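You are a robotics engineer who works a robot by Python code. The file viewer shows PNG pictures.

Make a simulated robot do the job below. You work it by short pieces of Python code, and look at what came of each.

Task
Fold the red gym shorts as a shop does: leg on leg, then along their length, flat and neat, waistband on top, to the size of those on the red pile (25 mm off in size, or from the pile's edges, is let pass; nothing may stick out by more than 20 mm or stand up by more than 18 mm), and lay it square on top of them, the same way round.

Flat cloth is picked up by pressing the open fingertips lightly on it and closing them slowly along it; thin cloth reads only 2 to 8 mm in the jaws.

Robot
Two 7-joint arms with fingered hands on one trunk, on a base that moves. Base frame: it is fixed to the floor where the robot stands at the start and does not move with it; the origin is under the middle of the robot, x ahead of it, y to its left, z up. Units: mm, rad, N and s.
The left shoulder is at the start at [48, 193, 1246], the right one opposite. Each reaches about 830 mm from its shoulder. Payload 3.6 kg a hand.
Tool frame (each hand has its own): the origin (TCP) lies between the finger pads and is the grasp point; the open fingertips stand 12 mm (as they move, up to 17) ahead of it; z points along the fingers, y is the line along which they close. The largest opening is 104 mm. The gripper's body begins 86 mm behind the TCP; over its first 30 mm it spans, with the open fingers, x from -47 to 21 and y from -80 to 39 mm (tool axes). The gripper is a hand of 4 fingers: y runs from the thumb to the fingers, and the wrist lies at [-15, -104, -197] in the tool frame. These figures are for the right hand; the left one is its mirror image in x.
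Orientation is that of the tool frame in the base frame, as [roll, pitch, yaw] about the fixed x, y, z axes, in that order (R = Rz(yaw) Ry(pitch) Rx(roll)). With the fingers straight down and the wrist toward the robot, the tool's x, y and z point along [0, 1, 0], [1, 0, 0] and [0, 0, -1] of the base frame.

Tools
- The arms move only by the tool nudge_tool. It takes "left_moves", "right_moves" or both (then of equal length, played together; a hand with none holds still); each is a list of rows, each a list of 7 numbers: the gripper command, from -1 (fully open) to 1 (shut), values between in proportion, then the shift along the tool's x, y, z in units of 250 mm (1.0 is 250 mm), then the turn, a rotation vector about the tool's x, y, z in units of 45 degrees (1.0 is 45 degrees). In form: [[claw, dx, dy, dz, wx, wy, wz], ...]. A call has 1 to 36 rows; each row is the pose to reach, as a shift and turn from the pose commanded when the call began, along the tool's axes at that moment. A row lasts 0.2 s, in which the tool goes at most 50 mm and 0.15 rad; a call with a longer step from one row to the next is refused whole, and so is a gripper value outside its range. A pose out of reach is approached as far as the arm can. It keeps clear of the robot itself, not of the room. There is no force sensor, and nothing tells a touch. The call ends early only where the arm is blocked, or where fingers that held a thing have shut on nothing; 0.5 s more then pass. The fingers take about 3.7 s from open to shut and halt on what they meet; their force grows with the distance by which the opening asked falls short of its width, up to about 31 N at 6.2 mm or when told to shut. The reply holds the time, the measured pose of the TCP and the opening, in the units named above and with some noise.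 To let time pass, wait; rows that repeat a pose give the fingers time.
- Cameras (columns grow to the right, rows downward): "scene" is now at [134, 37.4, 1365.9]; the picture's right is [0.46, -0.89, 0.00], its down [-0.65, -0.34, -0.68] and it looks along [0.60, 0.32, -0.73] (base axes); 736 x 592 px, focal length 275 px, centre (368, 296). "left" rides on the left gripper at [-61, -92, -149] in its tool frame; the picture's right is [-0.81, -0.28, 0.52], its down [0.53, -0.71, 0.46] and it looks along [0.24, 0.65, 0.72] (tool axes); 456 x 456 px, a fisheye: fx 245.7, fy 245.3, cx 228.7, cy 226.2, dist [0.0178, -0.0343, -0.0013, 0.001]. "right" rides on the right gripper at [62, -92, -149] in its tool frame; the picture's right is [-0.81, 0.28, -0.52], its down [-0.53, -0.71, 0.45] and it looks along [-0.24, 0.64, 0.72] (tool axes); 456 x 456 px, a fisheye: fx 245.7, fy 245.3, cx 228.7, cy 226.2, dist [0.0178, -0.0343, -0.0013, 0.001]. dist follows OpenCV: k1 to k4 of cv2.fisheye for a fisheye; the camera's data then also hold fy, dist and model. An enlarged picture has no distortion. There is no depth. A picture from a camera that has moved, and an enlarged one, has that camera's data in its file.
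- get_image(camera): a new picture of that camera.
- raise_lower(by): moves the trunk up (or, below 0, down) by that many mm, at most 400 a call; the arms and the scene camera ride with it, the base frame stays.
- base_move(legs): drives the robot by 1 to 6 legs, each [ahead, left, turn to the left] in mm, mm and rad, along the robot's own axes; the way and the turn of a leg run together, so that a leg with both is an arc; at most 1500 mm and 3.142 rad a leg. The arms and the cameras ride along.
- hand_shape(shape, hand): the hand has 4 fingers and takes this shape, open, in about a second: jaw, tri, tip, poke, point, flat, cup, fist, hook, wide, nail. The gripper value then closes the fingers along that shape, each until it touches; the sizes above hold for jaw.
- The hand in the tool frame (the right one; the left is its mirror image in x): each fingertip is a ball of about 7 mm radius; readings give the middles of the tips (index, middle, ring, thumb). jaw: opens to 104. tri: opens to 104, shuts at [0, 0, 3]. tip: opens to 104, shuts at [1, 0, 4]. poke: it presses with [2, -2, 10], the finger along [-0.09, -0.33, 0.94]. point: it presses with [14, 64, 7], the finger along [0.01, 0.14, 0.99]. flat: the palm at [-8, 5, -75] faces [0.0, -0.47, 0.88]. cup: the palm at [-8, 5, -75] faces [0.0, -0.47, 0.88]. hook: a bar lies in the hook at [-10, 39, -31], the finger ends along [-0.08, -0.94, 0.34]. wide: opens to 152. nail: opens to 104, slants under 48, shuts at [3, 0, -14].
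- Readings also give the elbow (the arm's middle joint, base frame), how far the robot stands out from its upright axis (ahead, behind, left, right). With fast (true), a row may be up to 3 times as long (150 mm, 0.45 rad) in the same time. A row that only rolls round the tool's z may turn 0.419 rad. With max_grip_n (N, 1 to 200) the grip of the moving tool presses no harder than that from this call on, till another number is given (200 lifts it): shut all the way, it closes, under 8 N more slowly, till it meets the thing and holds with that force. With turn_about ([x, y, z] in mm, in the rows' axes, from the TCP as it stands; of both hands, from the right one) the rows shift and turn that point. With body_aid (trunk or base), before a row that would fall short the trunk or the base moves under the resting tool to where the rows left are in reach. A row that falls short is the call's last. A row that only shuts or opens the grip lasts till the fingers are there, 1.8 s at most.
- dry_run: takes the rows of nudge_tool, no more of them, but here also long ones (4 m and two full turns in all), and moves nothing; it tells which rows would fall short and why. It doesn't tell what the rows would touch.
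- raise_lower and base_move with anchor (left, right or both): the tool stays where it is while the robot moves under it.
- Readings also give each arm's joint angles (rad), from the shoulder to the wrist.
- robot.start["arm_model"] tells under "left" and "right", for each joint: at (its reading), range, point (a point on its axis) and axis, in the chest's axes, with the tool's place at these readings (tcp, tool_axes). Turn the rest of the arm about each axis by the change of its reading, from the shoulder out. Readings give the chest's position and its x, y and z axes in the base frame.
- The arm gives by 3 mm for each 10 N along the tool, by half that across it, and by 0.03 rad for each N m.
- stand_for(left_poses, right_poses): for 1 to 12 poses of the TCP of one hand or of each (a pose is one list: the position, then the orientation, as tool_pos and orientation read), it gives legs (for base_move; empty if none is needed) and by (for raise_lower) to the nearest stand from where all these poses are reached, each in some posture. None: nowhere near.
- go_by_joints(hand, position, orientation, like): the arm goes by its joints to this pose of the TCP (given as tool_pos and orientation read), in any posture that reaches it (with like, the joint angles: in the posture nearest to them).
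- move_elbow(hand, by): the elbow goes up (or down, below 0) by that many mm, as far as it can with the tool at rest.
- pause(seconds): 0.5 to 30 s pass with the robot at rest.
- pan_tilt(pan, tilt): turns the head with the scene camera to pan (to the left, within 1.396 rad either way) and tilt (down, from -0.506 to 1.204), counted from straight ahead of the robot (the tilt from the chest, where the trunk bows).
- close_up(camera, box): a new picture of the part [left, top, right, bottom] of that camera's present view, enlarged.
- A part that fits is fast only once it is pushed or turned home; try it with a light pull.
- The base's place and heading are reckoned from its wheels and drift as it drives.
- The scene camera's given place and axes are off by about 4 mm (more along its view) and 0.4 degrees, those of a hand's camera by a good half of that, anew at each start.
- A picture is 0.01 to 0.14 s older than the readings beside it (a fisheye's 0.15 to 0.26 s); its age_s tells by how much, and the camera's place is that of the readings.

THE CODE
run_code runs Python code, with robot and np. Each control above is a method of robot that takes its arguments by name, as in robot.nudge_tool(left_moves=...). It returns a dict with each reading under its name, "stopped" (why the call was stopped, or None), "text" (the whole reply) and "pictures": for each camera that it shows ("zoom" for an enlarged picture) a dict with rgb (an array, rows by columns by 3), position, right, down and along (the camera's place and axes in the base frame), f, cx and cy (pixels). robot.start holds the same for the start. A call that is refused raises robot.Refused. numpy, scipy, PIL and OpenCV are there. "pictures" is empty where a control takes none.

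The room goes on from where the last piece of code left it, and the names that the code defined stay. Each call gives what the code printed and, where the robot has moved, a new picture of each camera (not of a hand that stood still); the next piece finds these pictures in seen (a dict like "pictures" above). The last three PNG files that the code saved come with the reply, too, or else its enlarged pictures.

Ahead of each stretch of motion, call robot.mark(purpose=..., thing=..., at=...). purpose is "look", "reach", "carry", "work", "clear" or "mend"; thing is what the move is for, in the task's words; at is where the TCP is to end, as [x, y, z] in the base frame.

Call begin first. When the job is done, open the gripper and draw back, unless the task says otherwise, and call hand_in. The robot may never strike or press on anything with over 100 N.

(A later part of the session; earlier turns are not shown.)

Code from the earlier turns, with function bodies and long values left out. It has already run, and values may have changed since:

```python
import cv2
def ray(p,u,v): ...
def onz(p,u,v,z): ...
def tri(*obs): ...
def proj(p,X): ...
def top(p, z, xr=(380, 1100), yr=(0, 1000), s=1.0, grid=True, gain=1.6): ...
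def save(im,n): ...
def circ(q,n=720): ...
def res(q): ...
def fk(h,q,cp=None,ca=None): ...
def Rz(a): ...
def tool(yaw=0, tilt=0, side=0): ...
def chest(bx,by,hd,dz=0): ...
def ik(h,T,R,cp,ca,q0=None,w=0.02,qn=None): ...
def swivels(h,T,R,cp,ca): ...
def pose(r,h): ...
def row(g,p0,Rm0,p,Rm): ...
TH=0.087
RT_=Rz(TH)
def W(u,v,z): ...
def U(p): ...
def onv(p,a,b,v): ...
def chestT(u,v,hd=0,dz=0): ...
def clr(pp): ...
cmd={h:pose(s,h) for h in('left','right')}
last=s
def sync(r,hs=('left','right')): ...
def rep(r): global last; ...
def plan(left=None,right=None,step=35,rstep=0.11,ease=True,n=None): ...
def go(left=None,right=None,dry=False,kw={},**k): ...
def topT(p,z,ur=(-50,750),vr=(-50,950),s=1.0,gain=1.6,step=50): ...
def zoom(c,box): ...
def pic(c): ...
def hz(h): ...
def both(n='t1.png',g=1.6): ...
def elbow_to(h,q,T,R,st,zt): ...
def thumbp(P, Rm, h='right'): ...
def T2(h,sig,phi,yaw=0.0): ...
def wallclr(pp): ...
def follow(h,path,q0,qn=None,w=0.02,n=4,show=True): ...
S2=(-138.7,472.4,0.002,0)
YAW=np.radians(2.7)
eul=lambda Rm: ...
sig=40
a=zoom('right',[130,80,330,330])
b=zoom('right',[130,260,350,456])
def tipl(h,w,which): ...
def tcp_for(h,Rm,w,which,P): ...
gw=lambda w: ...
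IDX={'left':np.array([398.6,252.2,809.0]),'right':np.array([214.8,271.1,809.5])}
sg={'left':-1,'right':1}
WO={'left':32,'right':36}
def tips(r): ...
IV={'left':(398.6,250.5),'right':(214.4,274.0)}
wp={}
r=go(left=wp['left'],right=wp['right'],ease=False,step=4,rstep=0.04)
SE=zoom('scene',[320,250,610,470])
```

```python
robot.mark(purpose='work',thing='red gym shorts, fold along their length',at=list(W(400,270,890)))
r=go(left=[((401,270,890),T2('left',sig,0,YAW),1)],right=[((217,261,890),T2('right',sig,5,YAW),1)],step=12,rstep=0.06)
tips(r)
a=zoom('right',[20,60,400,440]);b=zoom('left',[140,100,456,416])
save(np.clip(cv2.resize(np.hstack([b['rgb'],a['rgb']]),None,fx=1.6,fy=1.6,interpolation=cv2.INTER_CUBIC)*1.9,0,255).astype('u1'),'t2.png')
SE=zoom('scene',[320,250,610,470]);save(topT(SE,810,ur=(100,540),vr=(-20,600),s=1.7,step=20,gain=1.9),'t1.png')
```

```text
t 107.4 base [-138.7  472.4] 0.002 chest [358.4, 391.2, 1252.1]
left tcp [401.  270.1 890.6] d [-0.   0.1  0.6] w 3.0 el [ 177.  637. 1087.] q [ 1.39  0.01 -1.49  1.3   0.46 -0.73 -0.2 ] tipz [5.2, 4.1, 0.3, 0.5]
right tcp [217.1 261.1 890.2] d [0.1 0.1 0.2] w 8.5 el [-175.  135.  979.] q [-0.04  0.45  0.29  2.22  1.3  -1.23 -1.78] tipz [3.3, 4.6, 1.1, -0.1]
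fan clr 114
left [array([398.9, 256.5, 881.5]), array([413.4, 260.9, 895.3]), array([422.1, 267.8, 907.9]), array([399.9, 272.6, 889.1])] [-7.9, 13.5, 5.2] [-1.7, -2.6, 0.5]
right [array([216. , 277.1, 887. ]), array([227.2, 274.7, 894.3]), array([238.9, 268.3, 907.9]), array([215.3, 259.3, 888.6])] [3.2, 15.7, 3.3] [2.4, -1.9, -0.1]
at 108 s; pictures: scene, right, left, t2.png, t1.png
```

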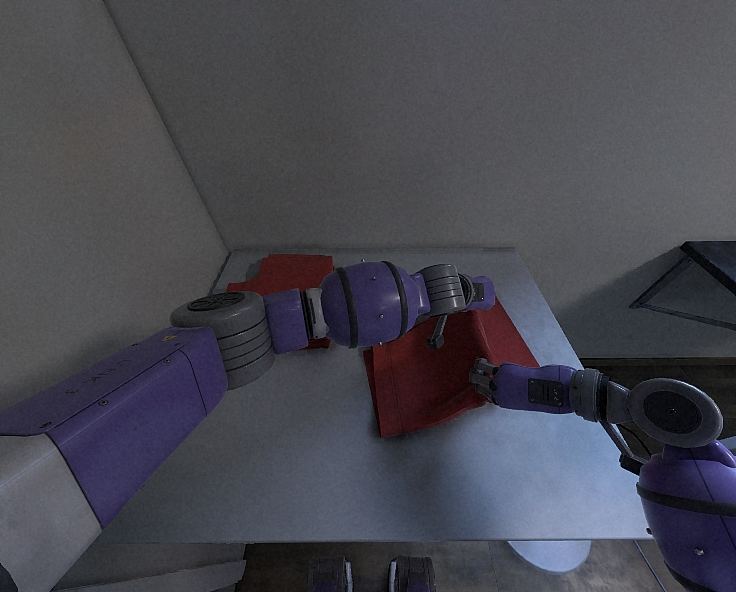

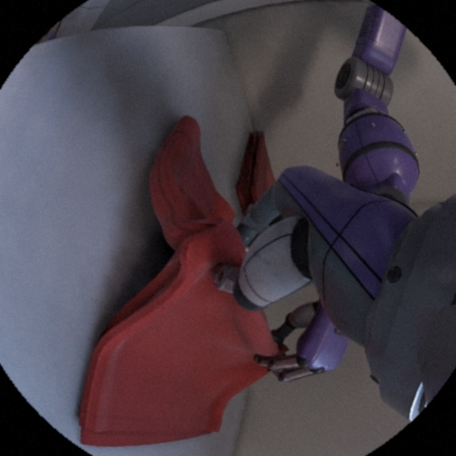

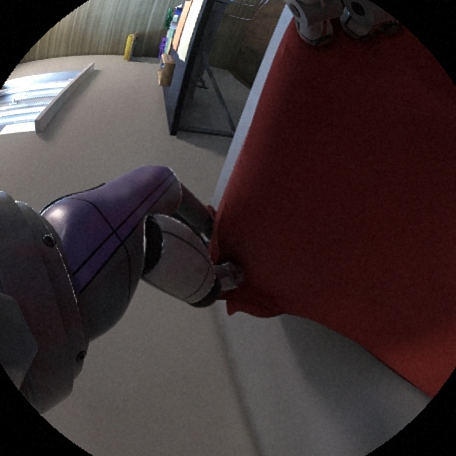

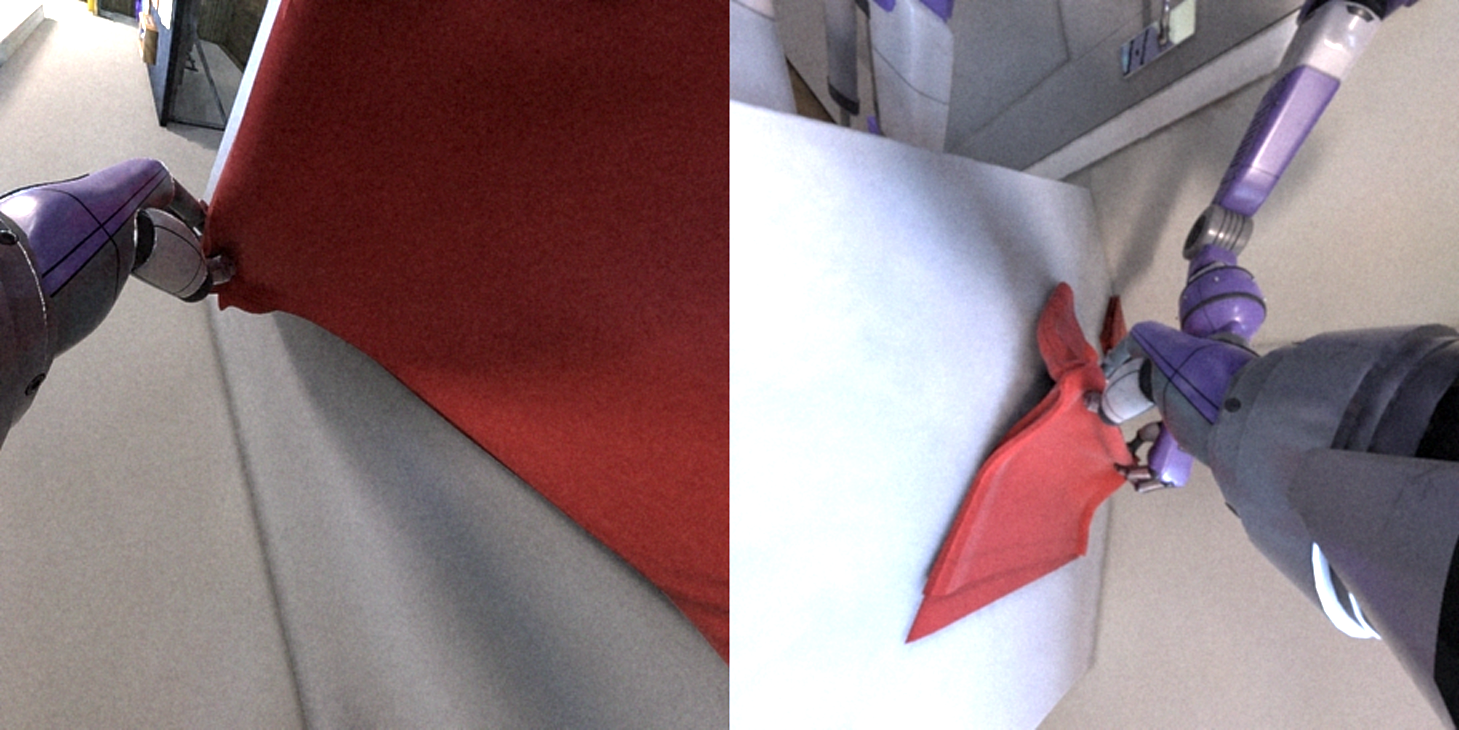

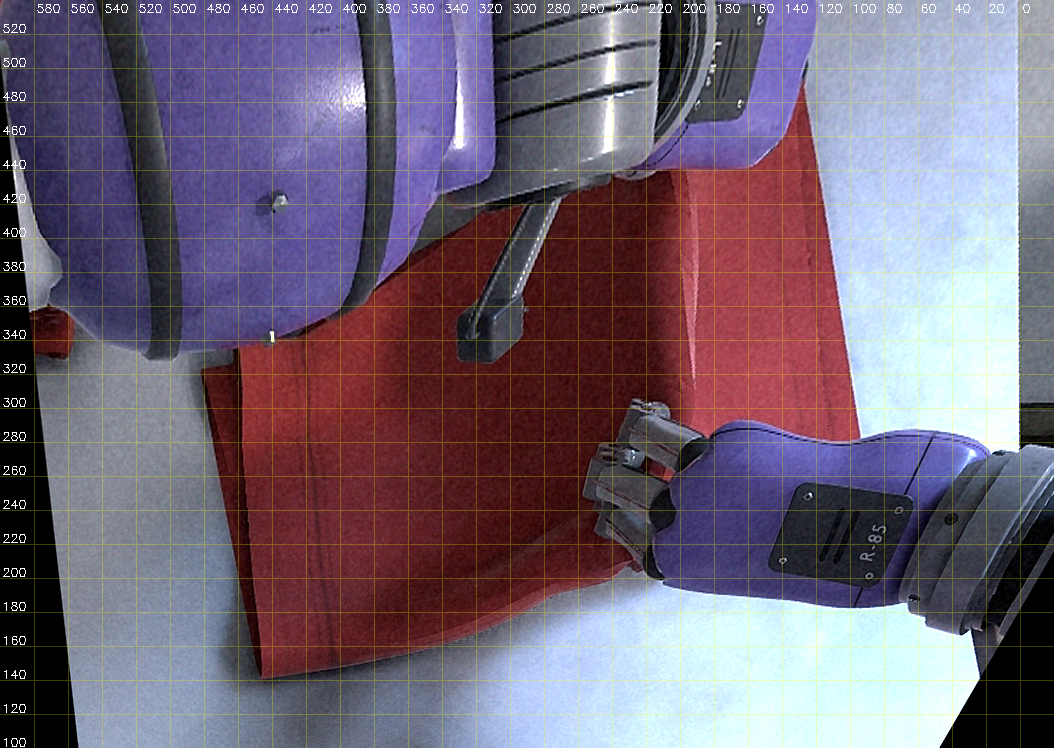

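```python
qL=np.array(last['left_joint angles']);qR=np.array(last['right_joint angles'])
S3=(-115,472,0,-100);Y2=np.radians(9);Y3=np.radians(4.5)
follow('left',[(S2,U(cmd['left'][0]),cmd['left'][1]),(S3,U(cmd['left'][0]),cmd['left'][1]),(S3,(400,266,815),T2('left',10,0,YAW)),(S3,(392,285,815),T2('left',10,0,Y2)),(S3,(410,330,950),T2('left',15,10,Y2)),(S3,(450,420,1080),T2('left',22,25,Y3)),(S3,(520,612,1110),T2('left',28,40,Y3)),(S3,(562,810,1105),T2('left',28,50,Y3)),(S3,(562,760,1030),T2('left',28,50,Y3)),(S3,(562,612,875),T2('left',28,48,Y3))],qL)
follow('right',[(S2,U(cmd['right'][0]),cmd['right'][1]),(S3,U(cmd['right'][0]),cmd['right'][1]),(S3,(217,260,815),T2('right',10,0,YAW)),(S3,(205,252,815),T2('right',10,0,Y2)),(S3,(223,300,950),T2('right',15,10,Y2)),(S3,(260,405,1080),T2('right',22,25,Y3)),(S3,(330,597,1110),T2('right',28,40,Y3)),(S3,(372,795,1105),T2('right',28,50,Y3)),(S3,(372,745,1030),T2('right',28,48,Y3)),(S3,(372,598,875),T2('right',28,42,Y3))],qR)
```

```text
l (-138.7, 472.4, 0.002, 0) [401. 270. 890.] e 0 el [ 177.  636. 1088.] wr [ 281.  369. 1051.] clr 193 q [ 1.38  0.   -1.49  1.29  0.46 -0.72 -0.2 ] m 0.4
l (-115, 472, 0, -100) [401. 270. 890.] e 0 el [ 222.  651. 1028.] wr [ 281.  369. 1051.] clr 178 q [ 1.52  0.05 -1.42  1.56  0.56 -0.98 -0.15] m 0.45
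l (-115, 472, 0, -100) [400 266 815] e 0 el [ 212.  608. 1017.] wr [ 376.  369. 1012.] clr 183 q [ 1.46 -0.09 -1.28  1.04  1.19 -0.96 -0.58] m 0.31
l (-115, 472, 0, -100) [392 285 815] e 0 el [ 212.  636. 1008.] wr [ 356.  385. 1012.] clr 193 q [ 1.44 -0.   -1.3   1.22  1.06 -0.97 -0.35] m 0.4
l (-115, 472, 0, -100) [410 330 950] e 0 el [ 240.  646. 1093.] wr [ 363.  392. 1160.] clr 183 q [ 1.72  0.03 -1.23  1.32  1.17 -1.32 -0.3 ] m 0.43
l (-115, 472, 0, -100) [ 450  420 1080] e 0 el [ 242.  655. 1187.] wr [ 389.  430. 1295.] clr 174 q [ 2.02  0.06 -1.19  1.16  1.31 -1.62 -0.63] m 0.39
l (-115, 472, 0, -100) [ 520  612 1110] e 0 el [ 231.  733. 1207.] wr [ 444.  569. 1316.] clr 96 q [ 2.09  0.31 -1.26  1.06  1.26 -1.69 -1.11] m 0.32
l (-115, 472, 0, -100) [ 562  810 1105] e 0 el [ 218.  776. 1209.] wr [ 488.  732. 1301.] clr 53 q [ 2.12  0.46 -1.34  0.72  1.18 -1.59 -1.62] m 0.42
l (-115, 472, 0, -100) [ 562  760 1030] e 0 el [ 222.  779. 1168.] wr [ 488.  682. 1226.] clr 48 q [ 1.98  0.47 -1.37  0.93  1.14 -1.52 -1.41] m 0.48
l (-115, 472, 0, -100) [562 612 875] e 0 el [ 240.  689. 1094.] wr [ 488.  541. 1074.] clr 62 q [ 1.74  0.17 -1.45  0.81  1.02 -1.32 -1.14] m 0.57
r (-138.7, 472.4, 0.002, 0) [217. 261. 890.] e 0 el [-176.  136.  980.] wr [ 107.  138. 1041.] clr 115 q [-0.06  0.45  0.3   2.22  1.3  -1.23 -1.79] m 0.29
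r (-115, 472, 0, -100) [217. 261. 890.] e 1 el [-148.   75.  922.] wr [ 108.  136. 1040.] clr 72 q [-0.1   0.67  0.46  2.48  1.45 -1.23 -1.47] m 0.03
r (-115, 472, 0, -100) [217 260 815] e 0 el [-56.  50. 932.] wr [ 202.  155. 1012.] clr 30 q [ 0.27  0.82  0.01  2.19  1.41 -1.49 -1.14] m 0.32
r (-115, 472, 0, -100) [205 252 815] e 0 el [-59.  44. 939.] wr [ 202.  146. 1012.] clr 24 q [ 0.25  0.85  0.02  2.18  1.47 -1.52 -1.25] m 0.33
r (-115, 472, 0, -100) [223 300 950] e 0 el [  4.  42. 955.] wr [ 208.  159. 1123.] clr 24 q [ 0.57  0.86  0.06  2.29  1.75 -1.57 -0.95] m 0.22
r (-115, 472, 0, -100) [ 260  405 1080] e 0 el [113.  94. 970.] wr [ 214.  226. 1207.] clr 69 q [ 1.04  0.65 -0.15  2.32  1.65 -1.42 -0.5 ] m 0.19
r (-115, 472, 0, -100) [ 330  597 1110] e 0 el [176. 242. 953.] wr [ 266.  395. 1182.] clr 167 q [ 1.17  0.16 -0.54  2.07  1.08 -1.13 -0.43] m 0.44
r (-115, 472, 0, -100) [ 372  795 1105] e 0 el [178. 380. 982.] wr [ 309.  584. 1141.] clr 261 q [ 1.26 -0.27 -0.76  1.47  0.89 -0.69 -0.56] m 0.13
r (-115, 472, 0, -100) [ 372  745 1030] e 0 el [160. 327. 937.] wr [ 309.  535. 1074.] clr 271 q [ 1.11 -0.09 -0.8   1.59  1.   -0.65 -0.68] m 0.31
r (-115, 472, 0, -100) [372 598 875] e 0 el [ 94. 207. 888.] wr [308. 394. 940.] clr 226 q [ 0.84  0.29 -0.74  1.68  1.48 -0.62 -1.25] m 0.7
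at 108 s; pictures: none, as the robot has not moved
```

```python
def level(h,u,v,w,sg_,yaw,zc,bias=0.5):
    ww=max(w,10);zi=np.interp(ww,[10,57,85,104],[3.8,4.0,4.0,2.7]);zt=np.interp(ww,[10,33,57,85,104],[2.5,3.0,2.7,2.7,1.8])
    sr=np.radians(sg_);dist=ww+15
    dl=6*np.sin(sr)+(zi-zt)*np.cos(sr)+bias
    ph=np.degrees(np.arcsin(dl/dist))*sg[h]
    Rm=T2(h,sg_,ph,yaw)
    i_=Rm@np.array([6*sg[h],dist/2,zi]);t_=Rm@np.array([0,-dist/2,zt])
    return ((u,v,zc-(i_[2]+t_[2])/2),Rm,gw(w))
robot.mark(purpose='mend',thing='red gym shorts, spread the skew ridge',at=list(W(394,276,815)))
r=go(left=[((395,274,822),T2('left',36,0,YAW),1),level('left',395,272,22,15,YAW,815)],right=[((211,266,822),T2('right',36,3,YAW),1),level('right',211,270,22,15,YAW,815)],step=12,rstep=0.07)
tips(r);both('t2.png',2.0)
SE=zoom('scene',[320,250,610,470]);save(topT(SE,810,ur=(100,540),vr=(-20,600),s=1.7,step=20,gain=1.9),'t1.png')
```

```text
t 110.9 base [-138.7  472.4] 0.002 chest [357.7, 391.5, 1252.8]
left tcp [395.4 272.3 819.9] d [0.3 0.3 0.9] w 22.5 el [ 174.  599. 1093.] q [ 1.4  -0.11 -1.5   0.8   1.43 -0.58 -0.85] tipz [3.7, 3.4, 0.3, 0.6]
right tcp [211.1 270.5 820.8] d [0.1 0.5 1.8] w 24.8 el [-107.  128.  971.] q [ 0.19  0.5   0.07  1.95  1.22 -1.46 -1.54] tipz [3.6, 3.6, 0.1, 2.9]
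fan clr 104
left [array([391. , 256.2, 816. ]), array([407.8, 258.1, 820.7]), array([423.7, 259.4, 828.2]), array([394.5, 286. , 818.1])] [-6.3, 15.5, 3.7] [-0.3, -13.8, 0.6]
right [array([205.8, 290. , 817.4]), array([221.6, 288.6, 821.6]), array([237.4, 289. , 829.5]), array([213.3, 249. , 816.4])] [5.5, 19.4, 3.6] [-0.4, -21.8, 2.9]
at 112 s; pictures: scene, right, left, t2.png, t1.png
```

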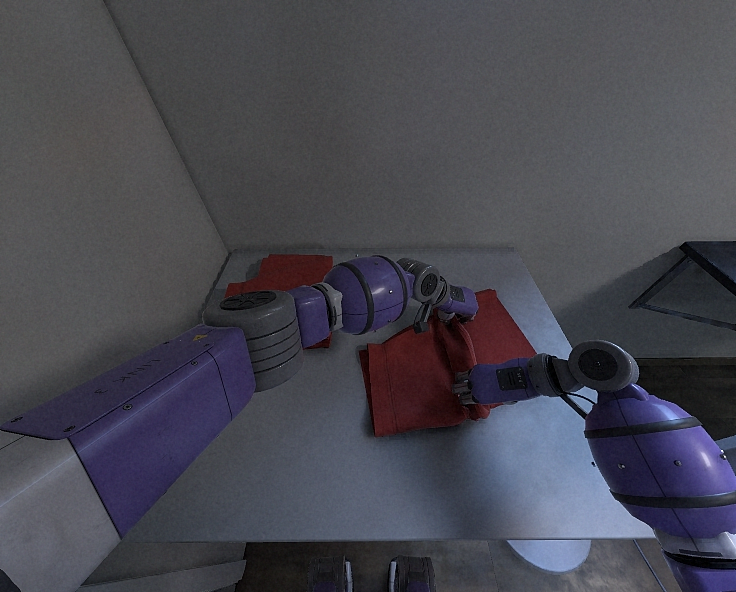

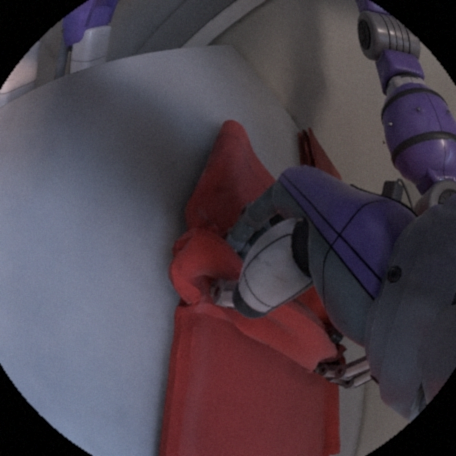

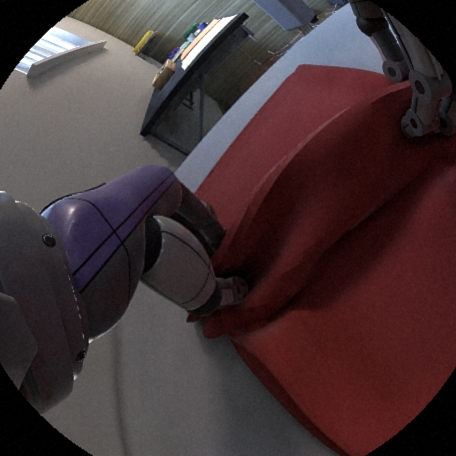

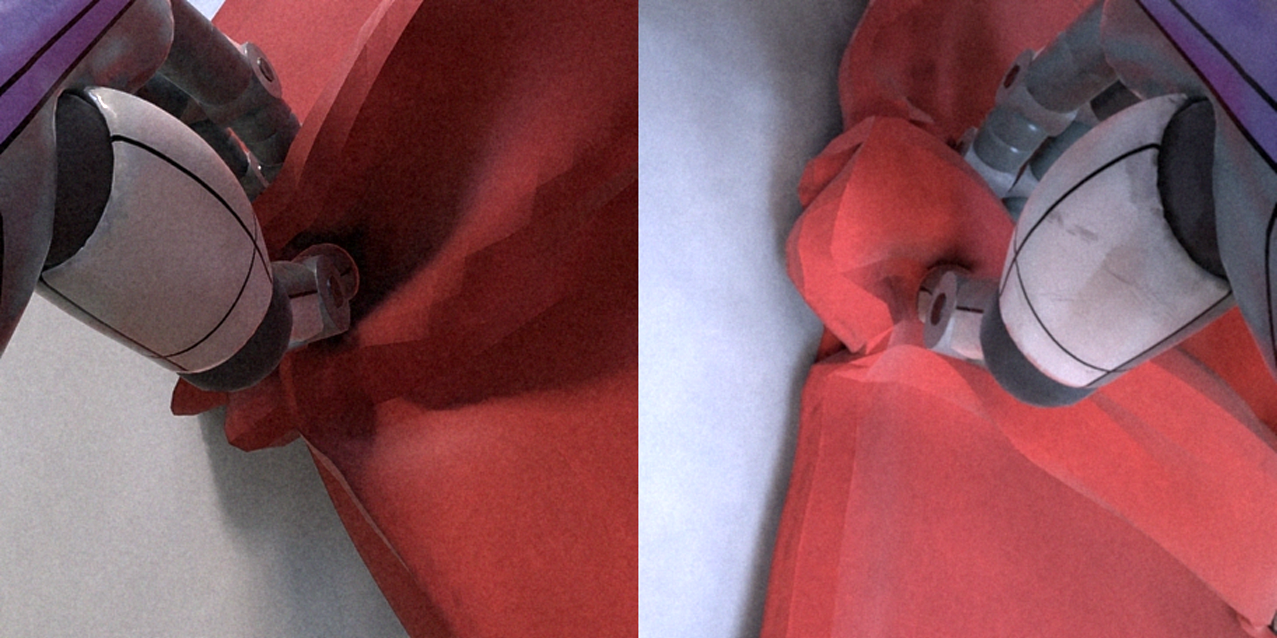

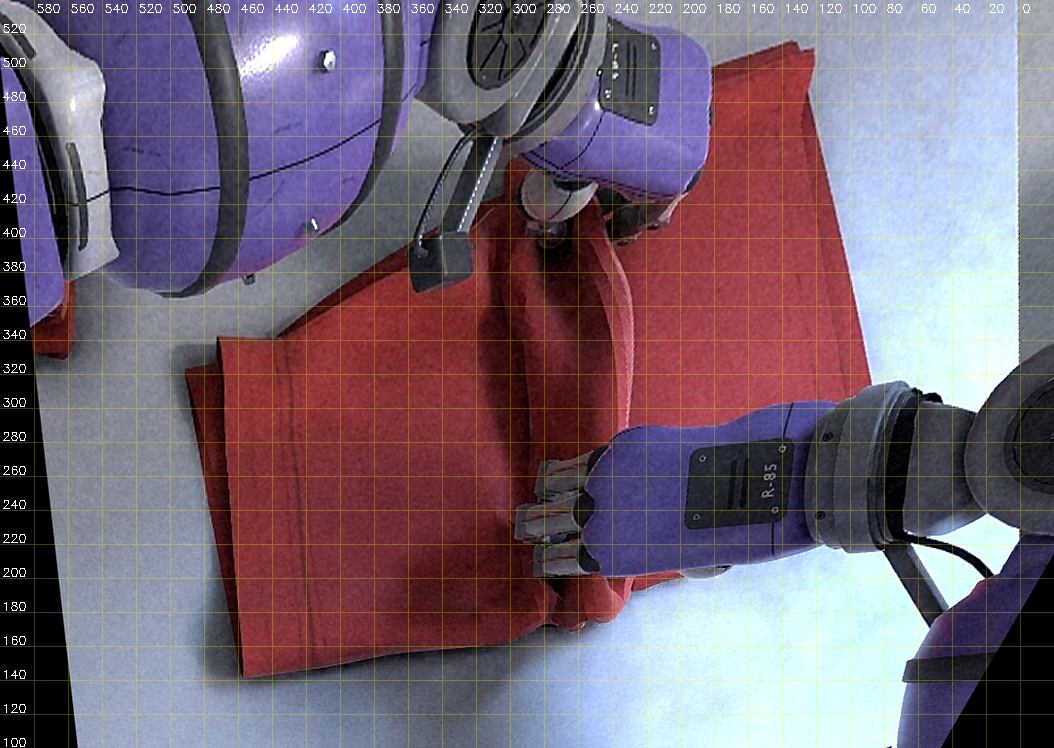

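```python
qL=np.array(last['left_joint angles']);qR=np.array(last['right_joint angles'])
YF=np.radians(8)
RL=tool(TH+YF,0.018);RR=tool(TH+YF,0.018)
follow('left',[(S2,U(cmd['left'][0]),cmd['left'][1]),(S2,(385,280,890),cmd['left'][1]),(S2,(250,405,880),RL),(S2,(250,405,813),RL),(S2,(215,490,813),RL)],qL)
follow('right',[(S2,U(cmd['right'][0]),cmd['right'][1]),(S2,(211,265,890),cmd['right'][1]),(S2,(365,172,880),RR),(S2,(365,172,813),RR),(S2,(320,125,813),RR)],qR)
```

```text
l (-138.7, 472.4, 0.002, 0) [395. 272. 819.] e 0 el [ 173.  599. 1093.] wr [ 353.  390. 1004.] clr 230 q [ 1.39 -0.12 -1.5   0.79  1.43 -0.58 -0.86] m 0.28
l (-138.7, 472.4, 0.002, 0) [385 280 890] e 0 el [ 196.  643. 1124.] wr [ 343.  398. 1075.] clr 186 q [ 1.52  0.02 -1.52  1.13  1.3  -0.67 -0.54] m 0.42
l (-138.7, 472.4, 0.002, 0) [250 405 880] e 0 el [ 79. 673. 984.] wr [ 141.  405. 1075.] clr 134 q [ 0.9   0.11 -1.21  1.94 -0.1  -1.87  1.29] m 0.14
l (-138.7, 472.4, 0.002, 0) [250 405 813] e 0 el [ 60. 681. 973.] wr [ 141.  405. 1008.] clr 148 q [ 0.83  0.14 -1.26  1.79 -0.15 -1.68  1.37] m 0.33
l (-138.7, 472.4, 0.002, 0) [215 490 813] e 0 el [ 28. 767. 976.] wr [ 106.  490. 1008.] clr 62 q [ 0.74  0.42 -1.25  2.08 -0.15 -1.68  1.38] m 0.33
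r (-138.7, 472.4, 0.002, 0) [211. 270. 819.] e 0 el [-107.  128.  972.] wr [ 180.  148. 1004.] clr 103 q [ 0.19  0.5   0.07  1.94  1.22 -1.46 -1.54] m 0.54
r (-138.7, 472.4, 0.002, 0) [211 265 890] e 0 el [-92. 109. 983.] wr [ 180.  143. 1075.] clr 81 q [ 0.24  0.56  0.14  2.1   1.31 -1.58 -1.36] m 0.41
r (-138.7, 472.4, 0.002, 0) [365 172 880] e 0 el [ -1. 192. 959.] wr [ 260.  142. 1075.] clr 98 q [ 0.56  0.26  0.22  1.82  0.42 -1.44 -0.26] m 0.57
r (-138.7, 472.4, 0.002, 0) [365 172 813] e 0 el [-18. 202. 952.] wr [ 260.  142. 1008.] clr 177 q [ 0.5   0.23  0.22  1.67  0.41 -1.24 -0.34] m 0.63
r (-138.7, 472.4, 0.002, 0) [320 125 813] e 0 el [-57. 177. 952.] wr [ 215.   95. 1008.] clr 150 q [ 0.37  0.3   0.33  1.75  0.55 -1.25 -0.41] m 0.7
at 112 s; pictures: none, as the robot has not moved
```

```python
Rl_=cmd['left'][1];Rr_=cmd['right'][1]
robot.mark(purpose='mend',thing='red gym shorts, draw the bunched ridge flat',at=list(W(250,408,822)))
r=go(left=[((395,274,826),Rl_,0.1),((388,280,885),Rl_,-0.4),((255,405,885),RL,-1),((250,408,826),RL,-1)],
     right=[((211,270,826),Rr_,0.1),((211,268,885),Rr_,-0.4),((360,175,885),RR,-1),((365,170,826),RR,-1)],step=28,rstep=0.115)
if r:
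    tips(r);both('t2.png',2.0)
    SE=zoom('scene',[320,250,610,470]);save(topT(SE,810,ur=(100,540),vr=(-20,600),s=1.7,step=20,gain=1.9),'t1.png')
```

```text
t 120.0 base [-138.7  472.4] 0.002 chest [358.4, 391.2, 1251.9]
left tcp [249.9 408.2 825.5] d [-0.1  0.2 -0.5] w 103.0 el [ 98. 693. 997.] q [ 0.99  0.19 -1.4   1.83 -0.01 -1.73  1.51] tipz [3.1, 3.6, -0.4, 1.9]
right tcp [364.8 169.7 825.6] d [-0.1 -0.3 -0.4] w 101.2 el [-16. 190. 954.] q [ 0.52  0.26  0.19  1.7   0.43 -1.27 -0.29] tipz [2.7, 3.8, -0.1, 1.6]
fan clr 172
left [array([307.4, 410.6, 823.6]), array([307.1, 426.9, 823.1]), array([305.9, 443.6, 827.1]), array([191.4, 400.3, 822.4])] [-5.6, 57.2, 3.1] [0.2, -59.1, 1.9]
right [array([422.3, 184. , 823.9]), array([424.7, 167.4, 822.8]), array([428.5, 151.8, 826.8]), array([305.1, 161.4, 822.9])] [6.2, 58.8, 2.7] [0.0, -60.3, 1.6]
at 120 s; pictures: scene, right, left, t2.png, t1.png
```

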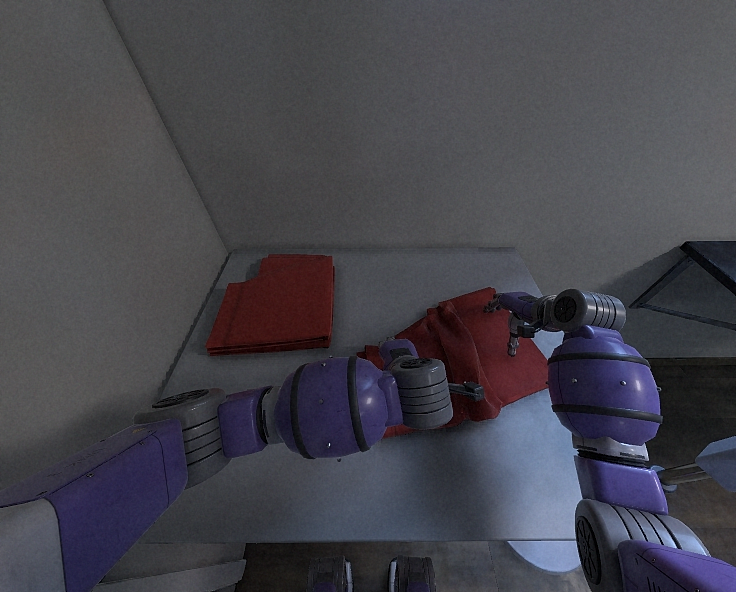

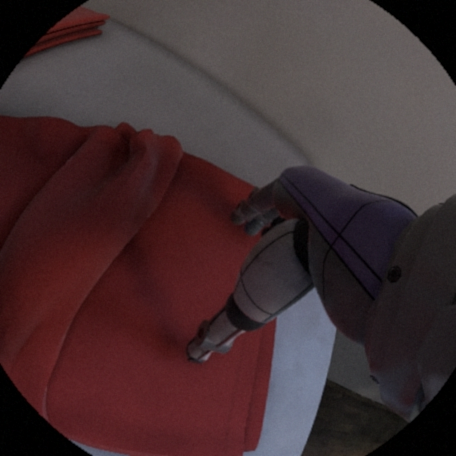

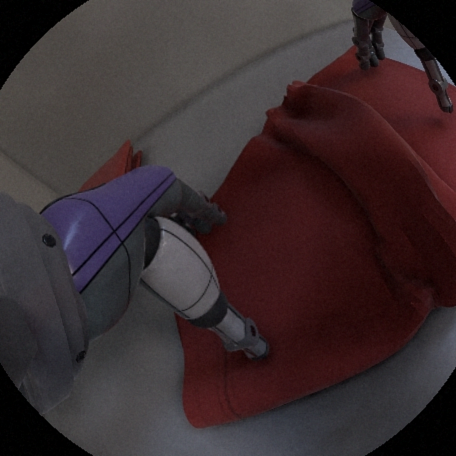

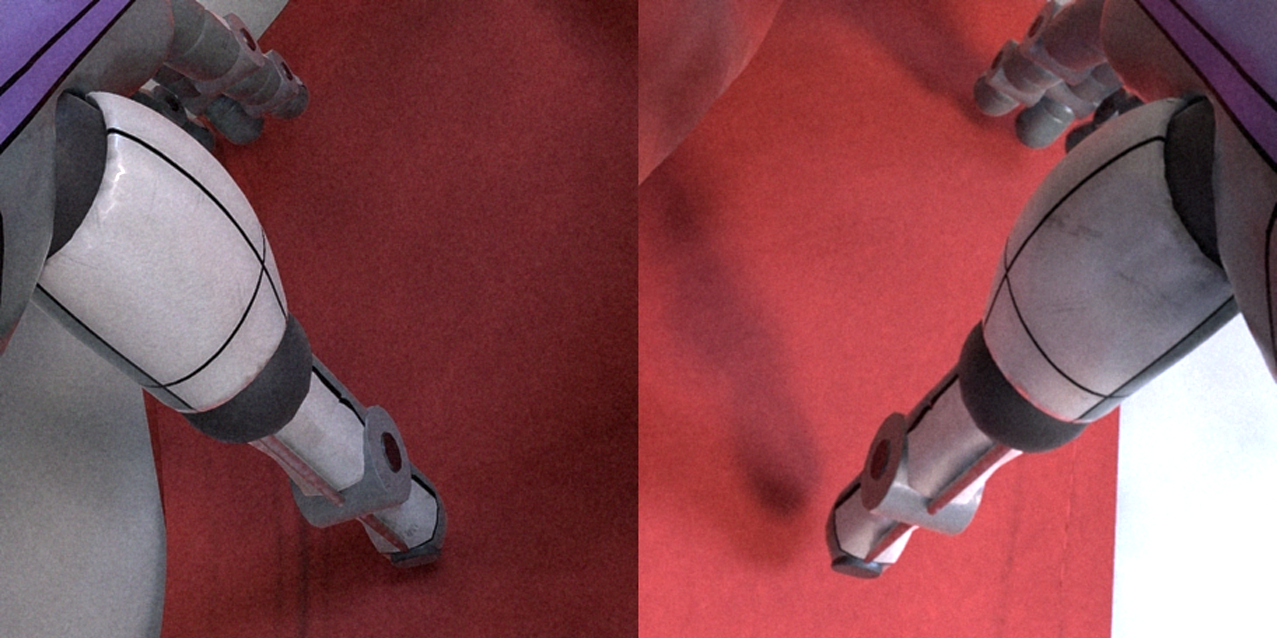

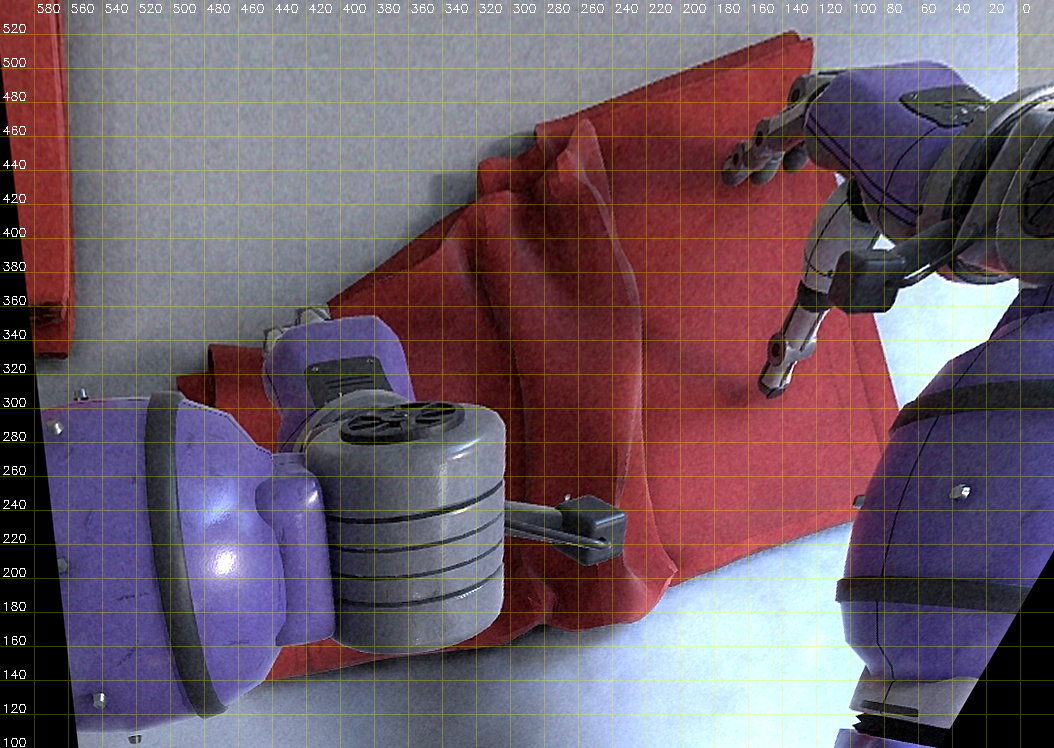

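```python
r=go(left=[((250,408,811),RL,-1)],right=[((365,170,811),RR,-1)],step=6,ease=False);tips(r)
RL2=tool(TH+np.radians(2),0.018);RR2=tool(TH+np.radians(2),0.018)
RL1=tool(TH+np.radians(6),0.018)
robot.mark(purpose='mend',thing='red gym shorts, draw the bunched ridge flat',at=list(W(216,494,814)))
r=go(left=[((235,472,811.5),RL1,-1),((216,494,811.5),RL2,-1)],right=[((352,140,811.5),RL1,-1),((317,138,811.5),RR2,-1)],step=9)
tips(r)
SE=zoom('scene',[300,250,610,500]);save(topT(SE,810,ur=(60,520),vr=(-20,620),s=1.6,step=20,gain=1.9),'t1.png')
```

```text
t 121.1 base [-138.8  472.4] 0.002 chest [357.5, 391.4, 1252.1]
left tcp [250.3 408.  813.6] d [0.3 0.  2.6] w 103.0 el [ 93. 694. 994.] q [ 0.97  0.19 -1.4   1.8  -0.03 -1.69  1.52] tipz [3.1, 4.1, -0.4, 1.3]
right tcp [365.5 169.9 813.9] d [ 0.6 -0.1  2.9] w 101.2 el [-19. 192. 953.] q [ 0.51  0.26  0.18  1.67  0.43 -1.22 -0.3 ] tipz [2.7, 3.8, -0.1, 1.1]
fan clr 173
left [array([307.8, 410.3, 811.9]), array([307.3, 426.8, 810.9]), array([306.2, 443.3, 815.4]), array([191.3, 399.9, 810.8])] [-5.6, 57.2, 3.1] [0.1, -59.6, 1.3]
right [array([423. , 184.1, 812.5]), array([425.4, 167.5, 811.5]), array([429.2, 152. , 815.5]), array([305.6, 162.1, 811.4])] [6.2, 58.8, 2.7] [0.6, -60.5, 1.1]
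t 124.7 base [-138.7  472.4] 0.002 chest [358.1, 391.3, 1251.8]
left tcp [217.  492.2 814.6] d [ 1.1 -1.7  3.1] w 93.2 el [  68.  791. 1008.] q [ 0.93  0.52 -1.44  2.11 -0.03 -1.61  1.49] tipz [1.7, 4.1, -0.4, 2.1]
right tcp [317.6 138.7 813.9] d [0.5 0.8 2.4] w 101.0 el [-64. 189. 946.] q [ 0.36  0.26  0.3   1.82  0.43 -1.24 -0.26] tipz [2.7, 3.8, -0.1, 1.1]
fan clr 163
left [array([276.4, 488.9, 814.3]), array([275.6, 505.2, 811.8]), array([276.2, 521.8, 816.2]), array([159.9, 489.2, 811.2])] [-5.6, 59.2, 1.7] [-0.8, -57.2, 2.1]
right [array([376.1, 147.2, 812.4]), array([376.9, 130.5, 811.3]), array([379.1, 114.6, 815.2]), array([257.1, 137. , 811.6])] [6.2, 58.8, 2.7] [0.6, -60.5, 1.1]
at 126 s; pictures: scene, right, left, t1.png
```

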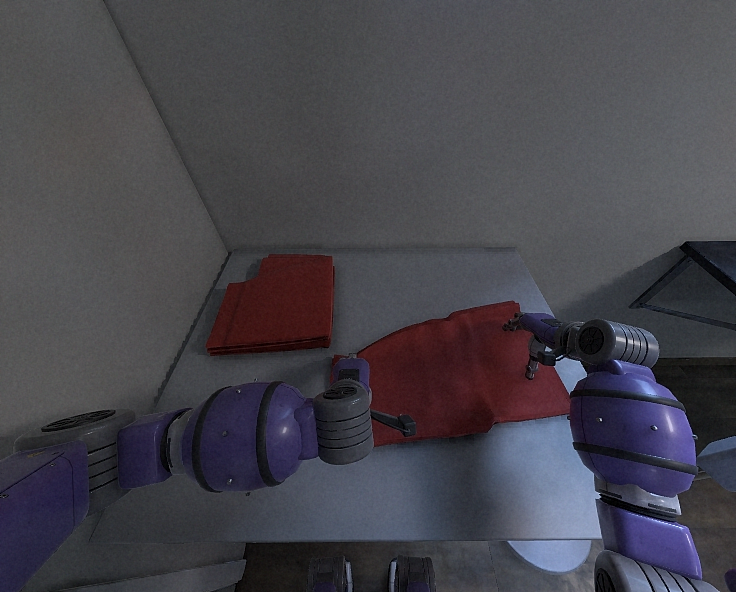

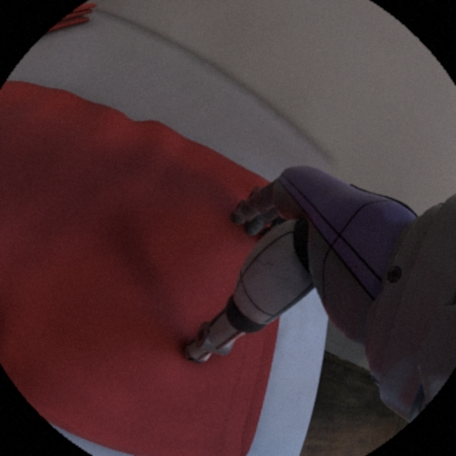

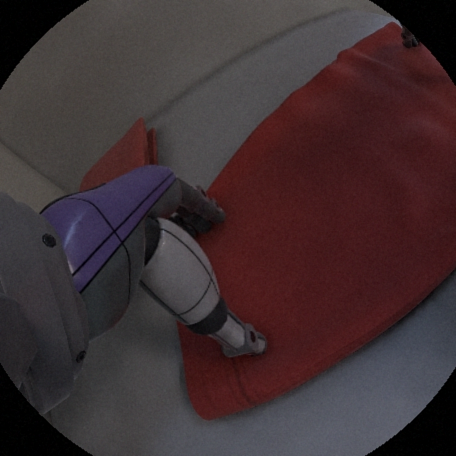

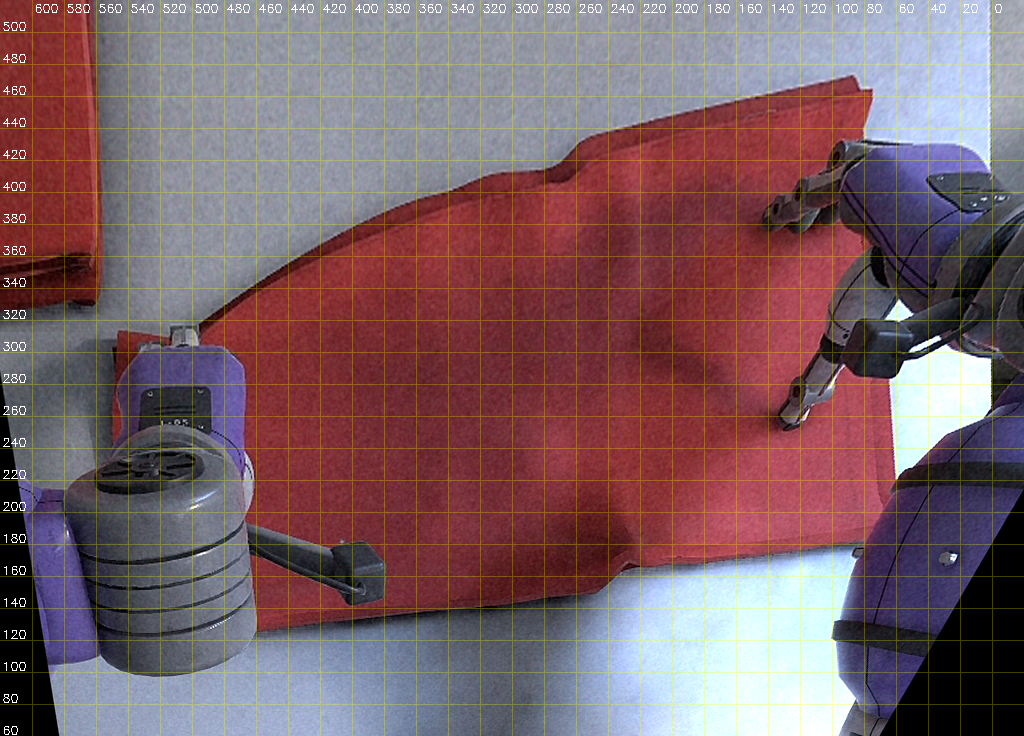

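```python
LE=zoom('left',[150,130,456,436]);RE=zoom('right',[0,60,396,456])
save(topT(pic('left'),808,ur=(60,520),vr=(-20,620),s=1.6,step=20,gain=2.5),'t1.png')
save(topT(pic('right'),808,ur=(60,520),vr=(-20,620),s=1.6,step=20,gain=2.2),'t2.png')
```

```text
at 130 s; pictures: t1.png, t2.png
```

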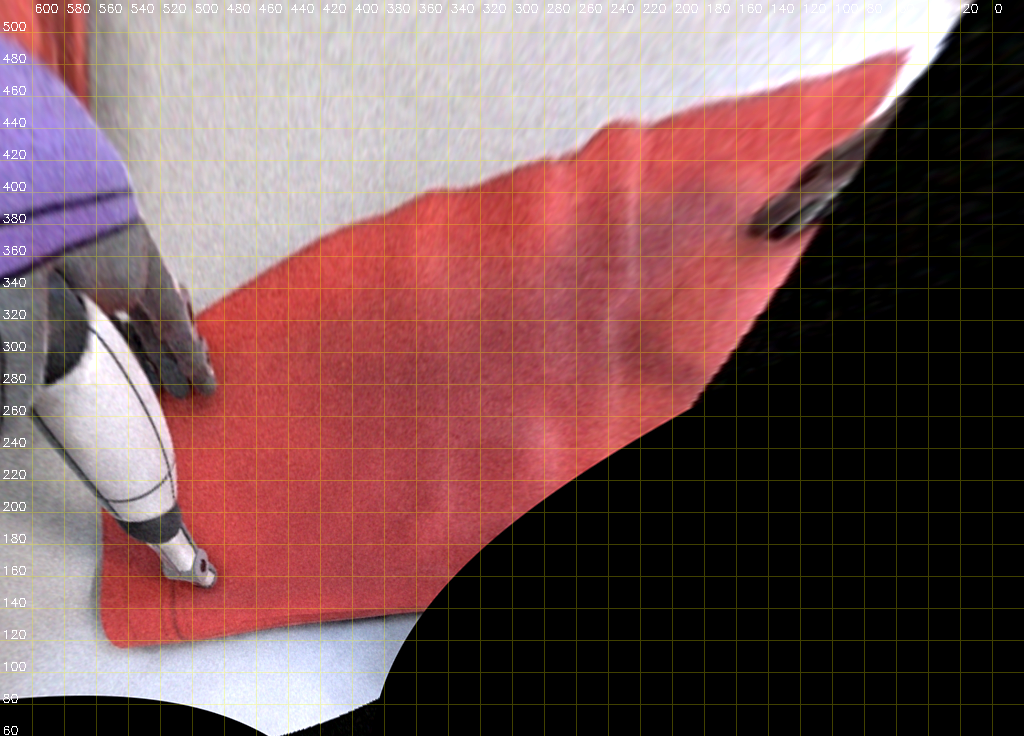

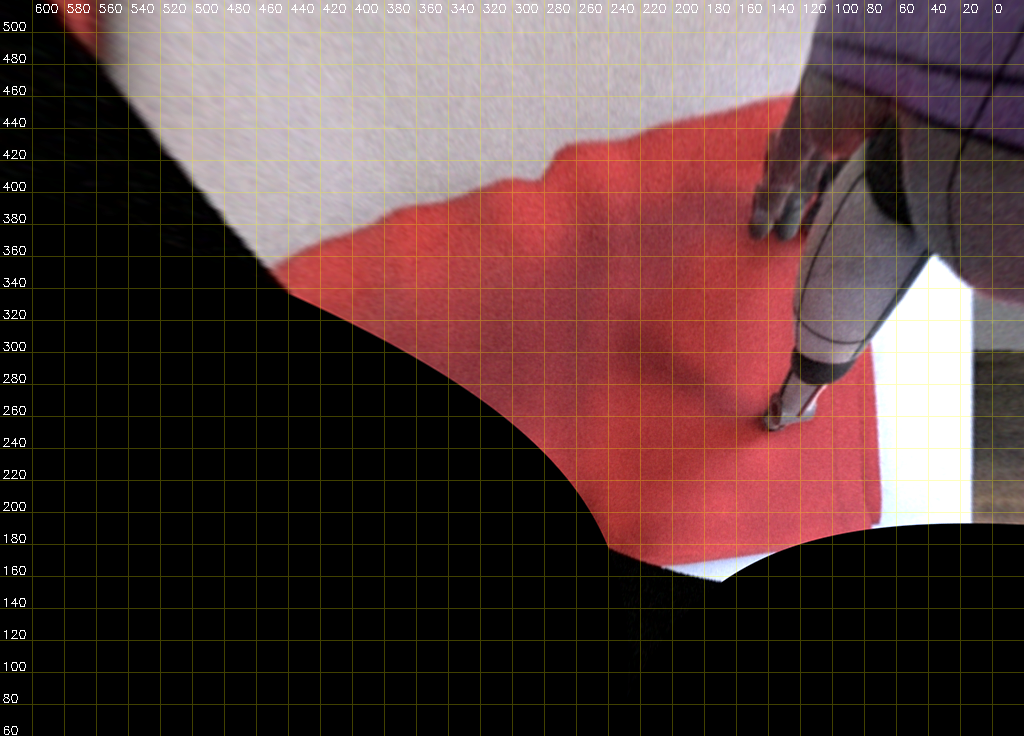

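```python
Y4=np.radians(4.2);SG=12
NP=(180,277);FP=(368,291)
qL=np.array(last['left_joint angles']);qR=np.array(last['right_joint angles'])
lv=lambda h,w,zc,dv=0,bias=0.5: level(h,(FP if h=='left' else NP)[0],(FP if h=='left' else NP)[1]+dv,w,SG,Y4,zc,bias)
WL=[((216,492,850),RL2,-1),((340,335,880),lv('left',92,0)[1],gw(92)),lv('left',92,845),lv('left',92,826)]
WR=[((317,138,850),RR2,-1),((195,245,880),lv('right',92,0)[1],gw(92)),lv('right',92,845),lv('right',92,826)]
follow('left',[(S2,U(cmd['left'][0]),cmd['left'][1])]+[(S2,p,R_) for p,R_,g in WL],qL)
follow('right',[(S2,U(cmd['right'][0]),cmd['right'][1])]+[(S2,p,R_) for p,R_,g in WR],qR)
robot.mark(purpose='reach',thing='red gym shorts, cross fold line',at=list(W(*FP,815)))
r=go(left=WL,right=WR,step=28,rstep=0.115)
if r:
    tips(r)
    SE=zoom('scene',[300,250,610,500]);save(topT(SE,810,ur=(60,520),vr=(-20,620),s=1.6,step=20,gain=1.9),'t1.png')
    save(topT(pic('left'),810,ur=(60,520),vr=(-20,620),s=1.6,step=20,gain=2.5),'t2.png')
    save(topT(pic('right'),810,ur=(60,520),vr=(-20,620),s=1.6,step=20,gain=2.2),'t3.png')
```

```text
l (-138.7, 472.4, 0.002, 0) [216. 494. 812.] e 0 el [  67.  792. 1009.] wr [ 108.  505. 1007.] clr 37 q [ 0.93  0.51 -1.45  2.1  -0.03 -1.6   1.49] m 0.4
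l (-138.7, 472.4, 0.002, 0) [216 492 850] e 0 el [  78.  790. 1015.] wr [ 108.  503. 1045.] clr 37 q [ 0.97  0.5  -1.41  2.2   0.03 -1.71  1.46] m 0.29
l (-138.7, 472.4, 0.002, 0) [340 335 880] e 0 el [ 190.  704. 1117.] wr [ 306.  442. 1073.] clr 44 q [ 1.49  0.22 -1.54  1.45  1.15 -0.76 -0.31] m 0.62
l (-138.7, 472.4, 0.002, 0) [368. 291. 849.] e 0 el [ 187.  639. 1106.] wr [ 334.  398. 1042.] clr 140 q [ 1.45  0.01 -1.53  1.1   1.25 -0.7  -0.51] m 0.41
l (-138.7, 472.4, 0.002, 0) [368. 291. 830.] e 0 el [ 182.  633. 1097.] wr [ 334.  398. 1023.] clr 191 q [ 1.42 -0.01 -1.54  1.04  1.27 -0.67 -0.56] m 0.39
r (-138.7, 472.4, 0.002, 0) [317. 138. 812.] e 0 el [-65. 191. 947.] wr [ 210.  119. 1007.] clr 163 q [ 0.35  0.26  0.3   1.81  0.43 -1.24 -0.27] m 0.66
r (-138.7, 472.4, 0.002, 0) [317 138 850] e 0 el [-56. 183. 950.] wr [ 210.  119. 1045.] clr 158 q [ 0.37  0.28  0.31  1.91  0.44 -1.36 -0.22] m 0.61
r (-138.7, 472.4, 0.002, 0) [195 245 880] e 0 el [-98.  98. 990.] wr [ 177.  134. 1073.] clr 71 q [ 0.21  0.6   0.15  2.1   1.31 -1.62 -1.38] m 0.38
r (-138.7, 472.4, 0.002, 0) [180. 277. 849.] e 0 el [-117.  117.  979.] wr [ 162.  166. 1042.] clr 76 q [ 0.15  0.54  0.07  2.12  1.2  -1.55 -1.39] m 0.39
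r (-138.7, 472.4, 0.002, 0) [180. 277. 830.] e 0 el [-121.  122.  977.] wr [ 162.  166. 1023.] clr 95 q [ 0.13  0.52  0.06  2.07  1.18 -1.52 -1.44] m 0.44
t 135.2 base [-138.7  472.4] 0.002 chest [358.1, 391.1, 1252.6]
left tcp [368.2 291.  829.5] d [ 0.2  0.  -0. ] w 90.9 el [ 191.  633. 1115.] q [ 1.5  -0.   -1.68  1.05  1.38 -0.58 -0.52] tipz [4.8, 3.6, 0.4, 2.8]
right tcp [180.  276.7 829.5] d [ 0.  -0.3 -0. ] w 92.0 el [-120.  117.  978.] q [ 0.14  0.54  0.04  2.07  1.18 -1.5  -1.43] tipz [3.7, 4.4, -0.4, 2.9]
fan clr 94
left [array([367.2, 237.5, 825. ]), array([383.5, 239. , 829.7]), array([398.8, 239.4, 836.3]), array([364.4, 345.4, 825.2])] [-6.1, 53.1, 4.8] [-0.3, -54.6, 2.8]
right [array([171.2, 328.9, 825.9]), array([188.3, 330.3, 828.9]), array([203.2, 331.9, 837. ]), array([184.8, 222.5, 825.4])] [5.9, 52.6, 3.7] [-0.2, -54.5, 2.9]
at 135 s; pictures: scene, right, left, t1.png, t2.png, t3.png
```

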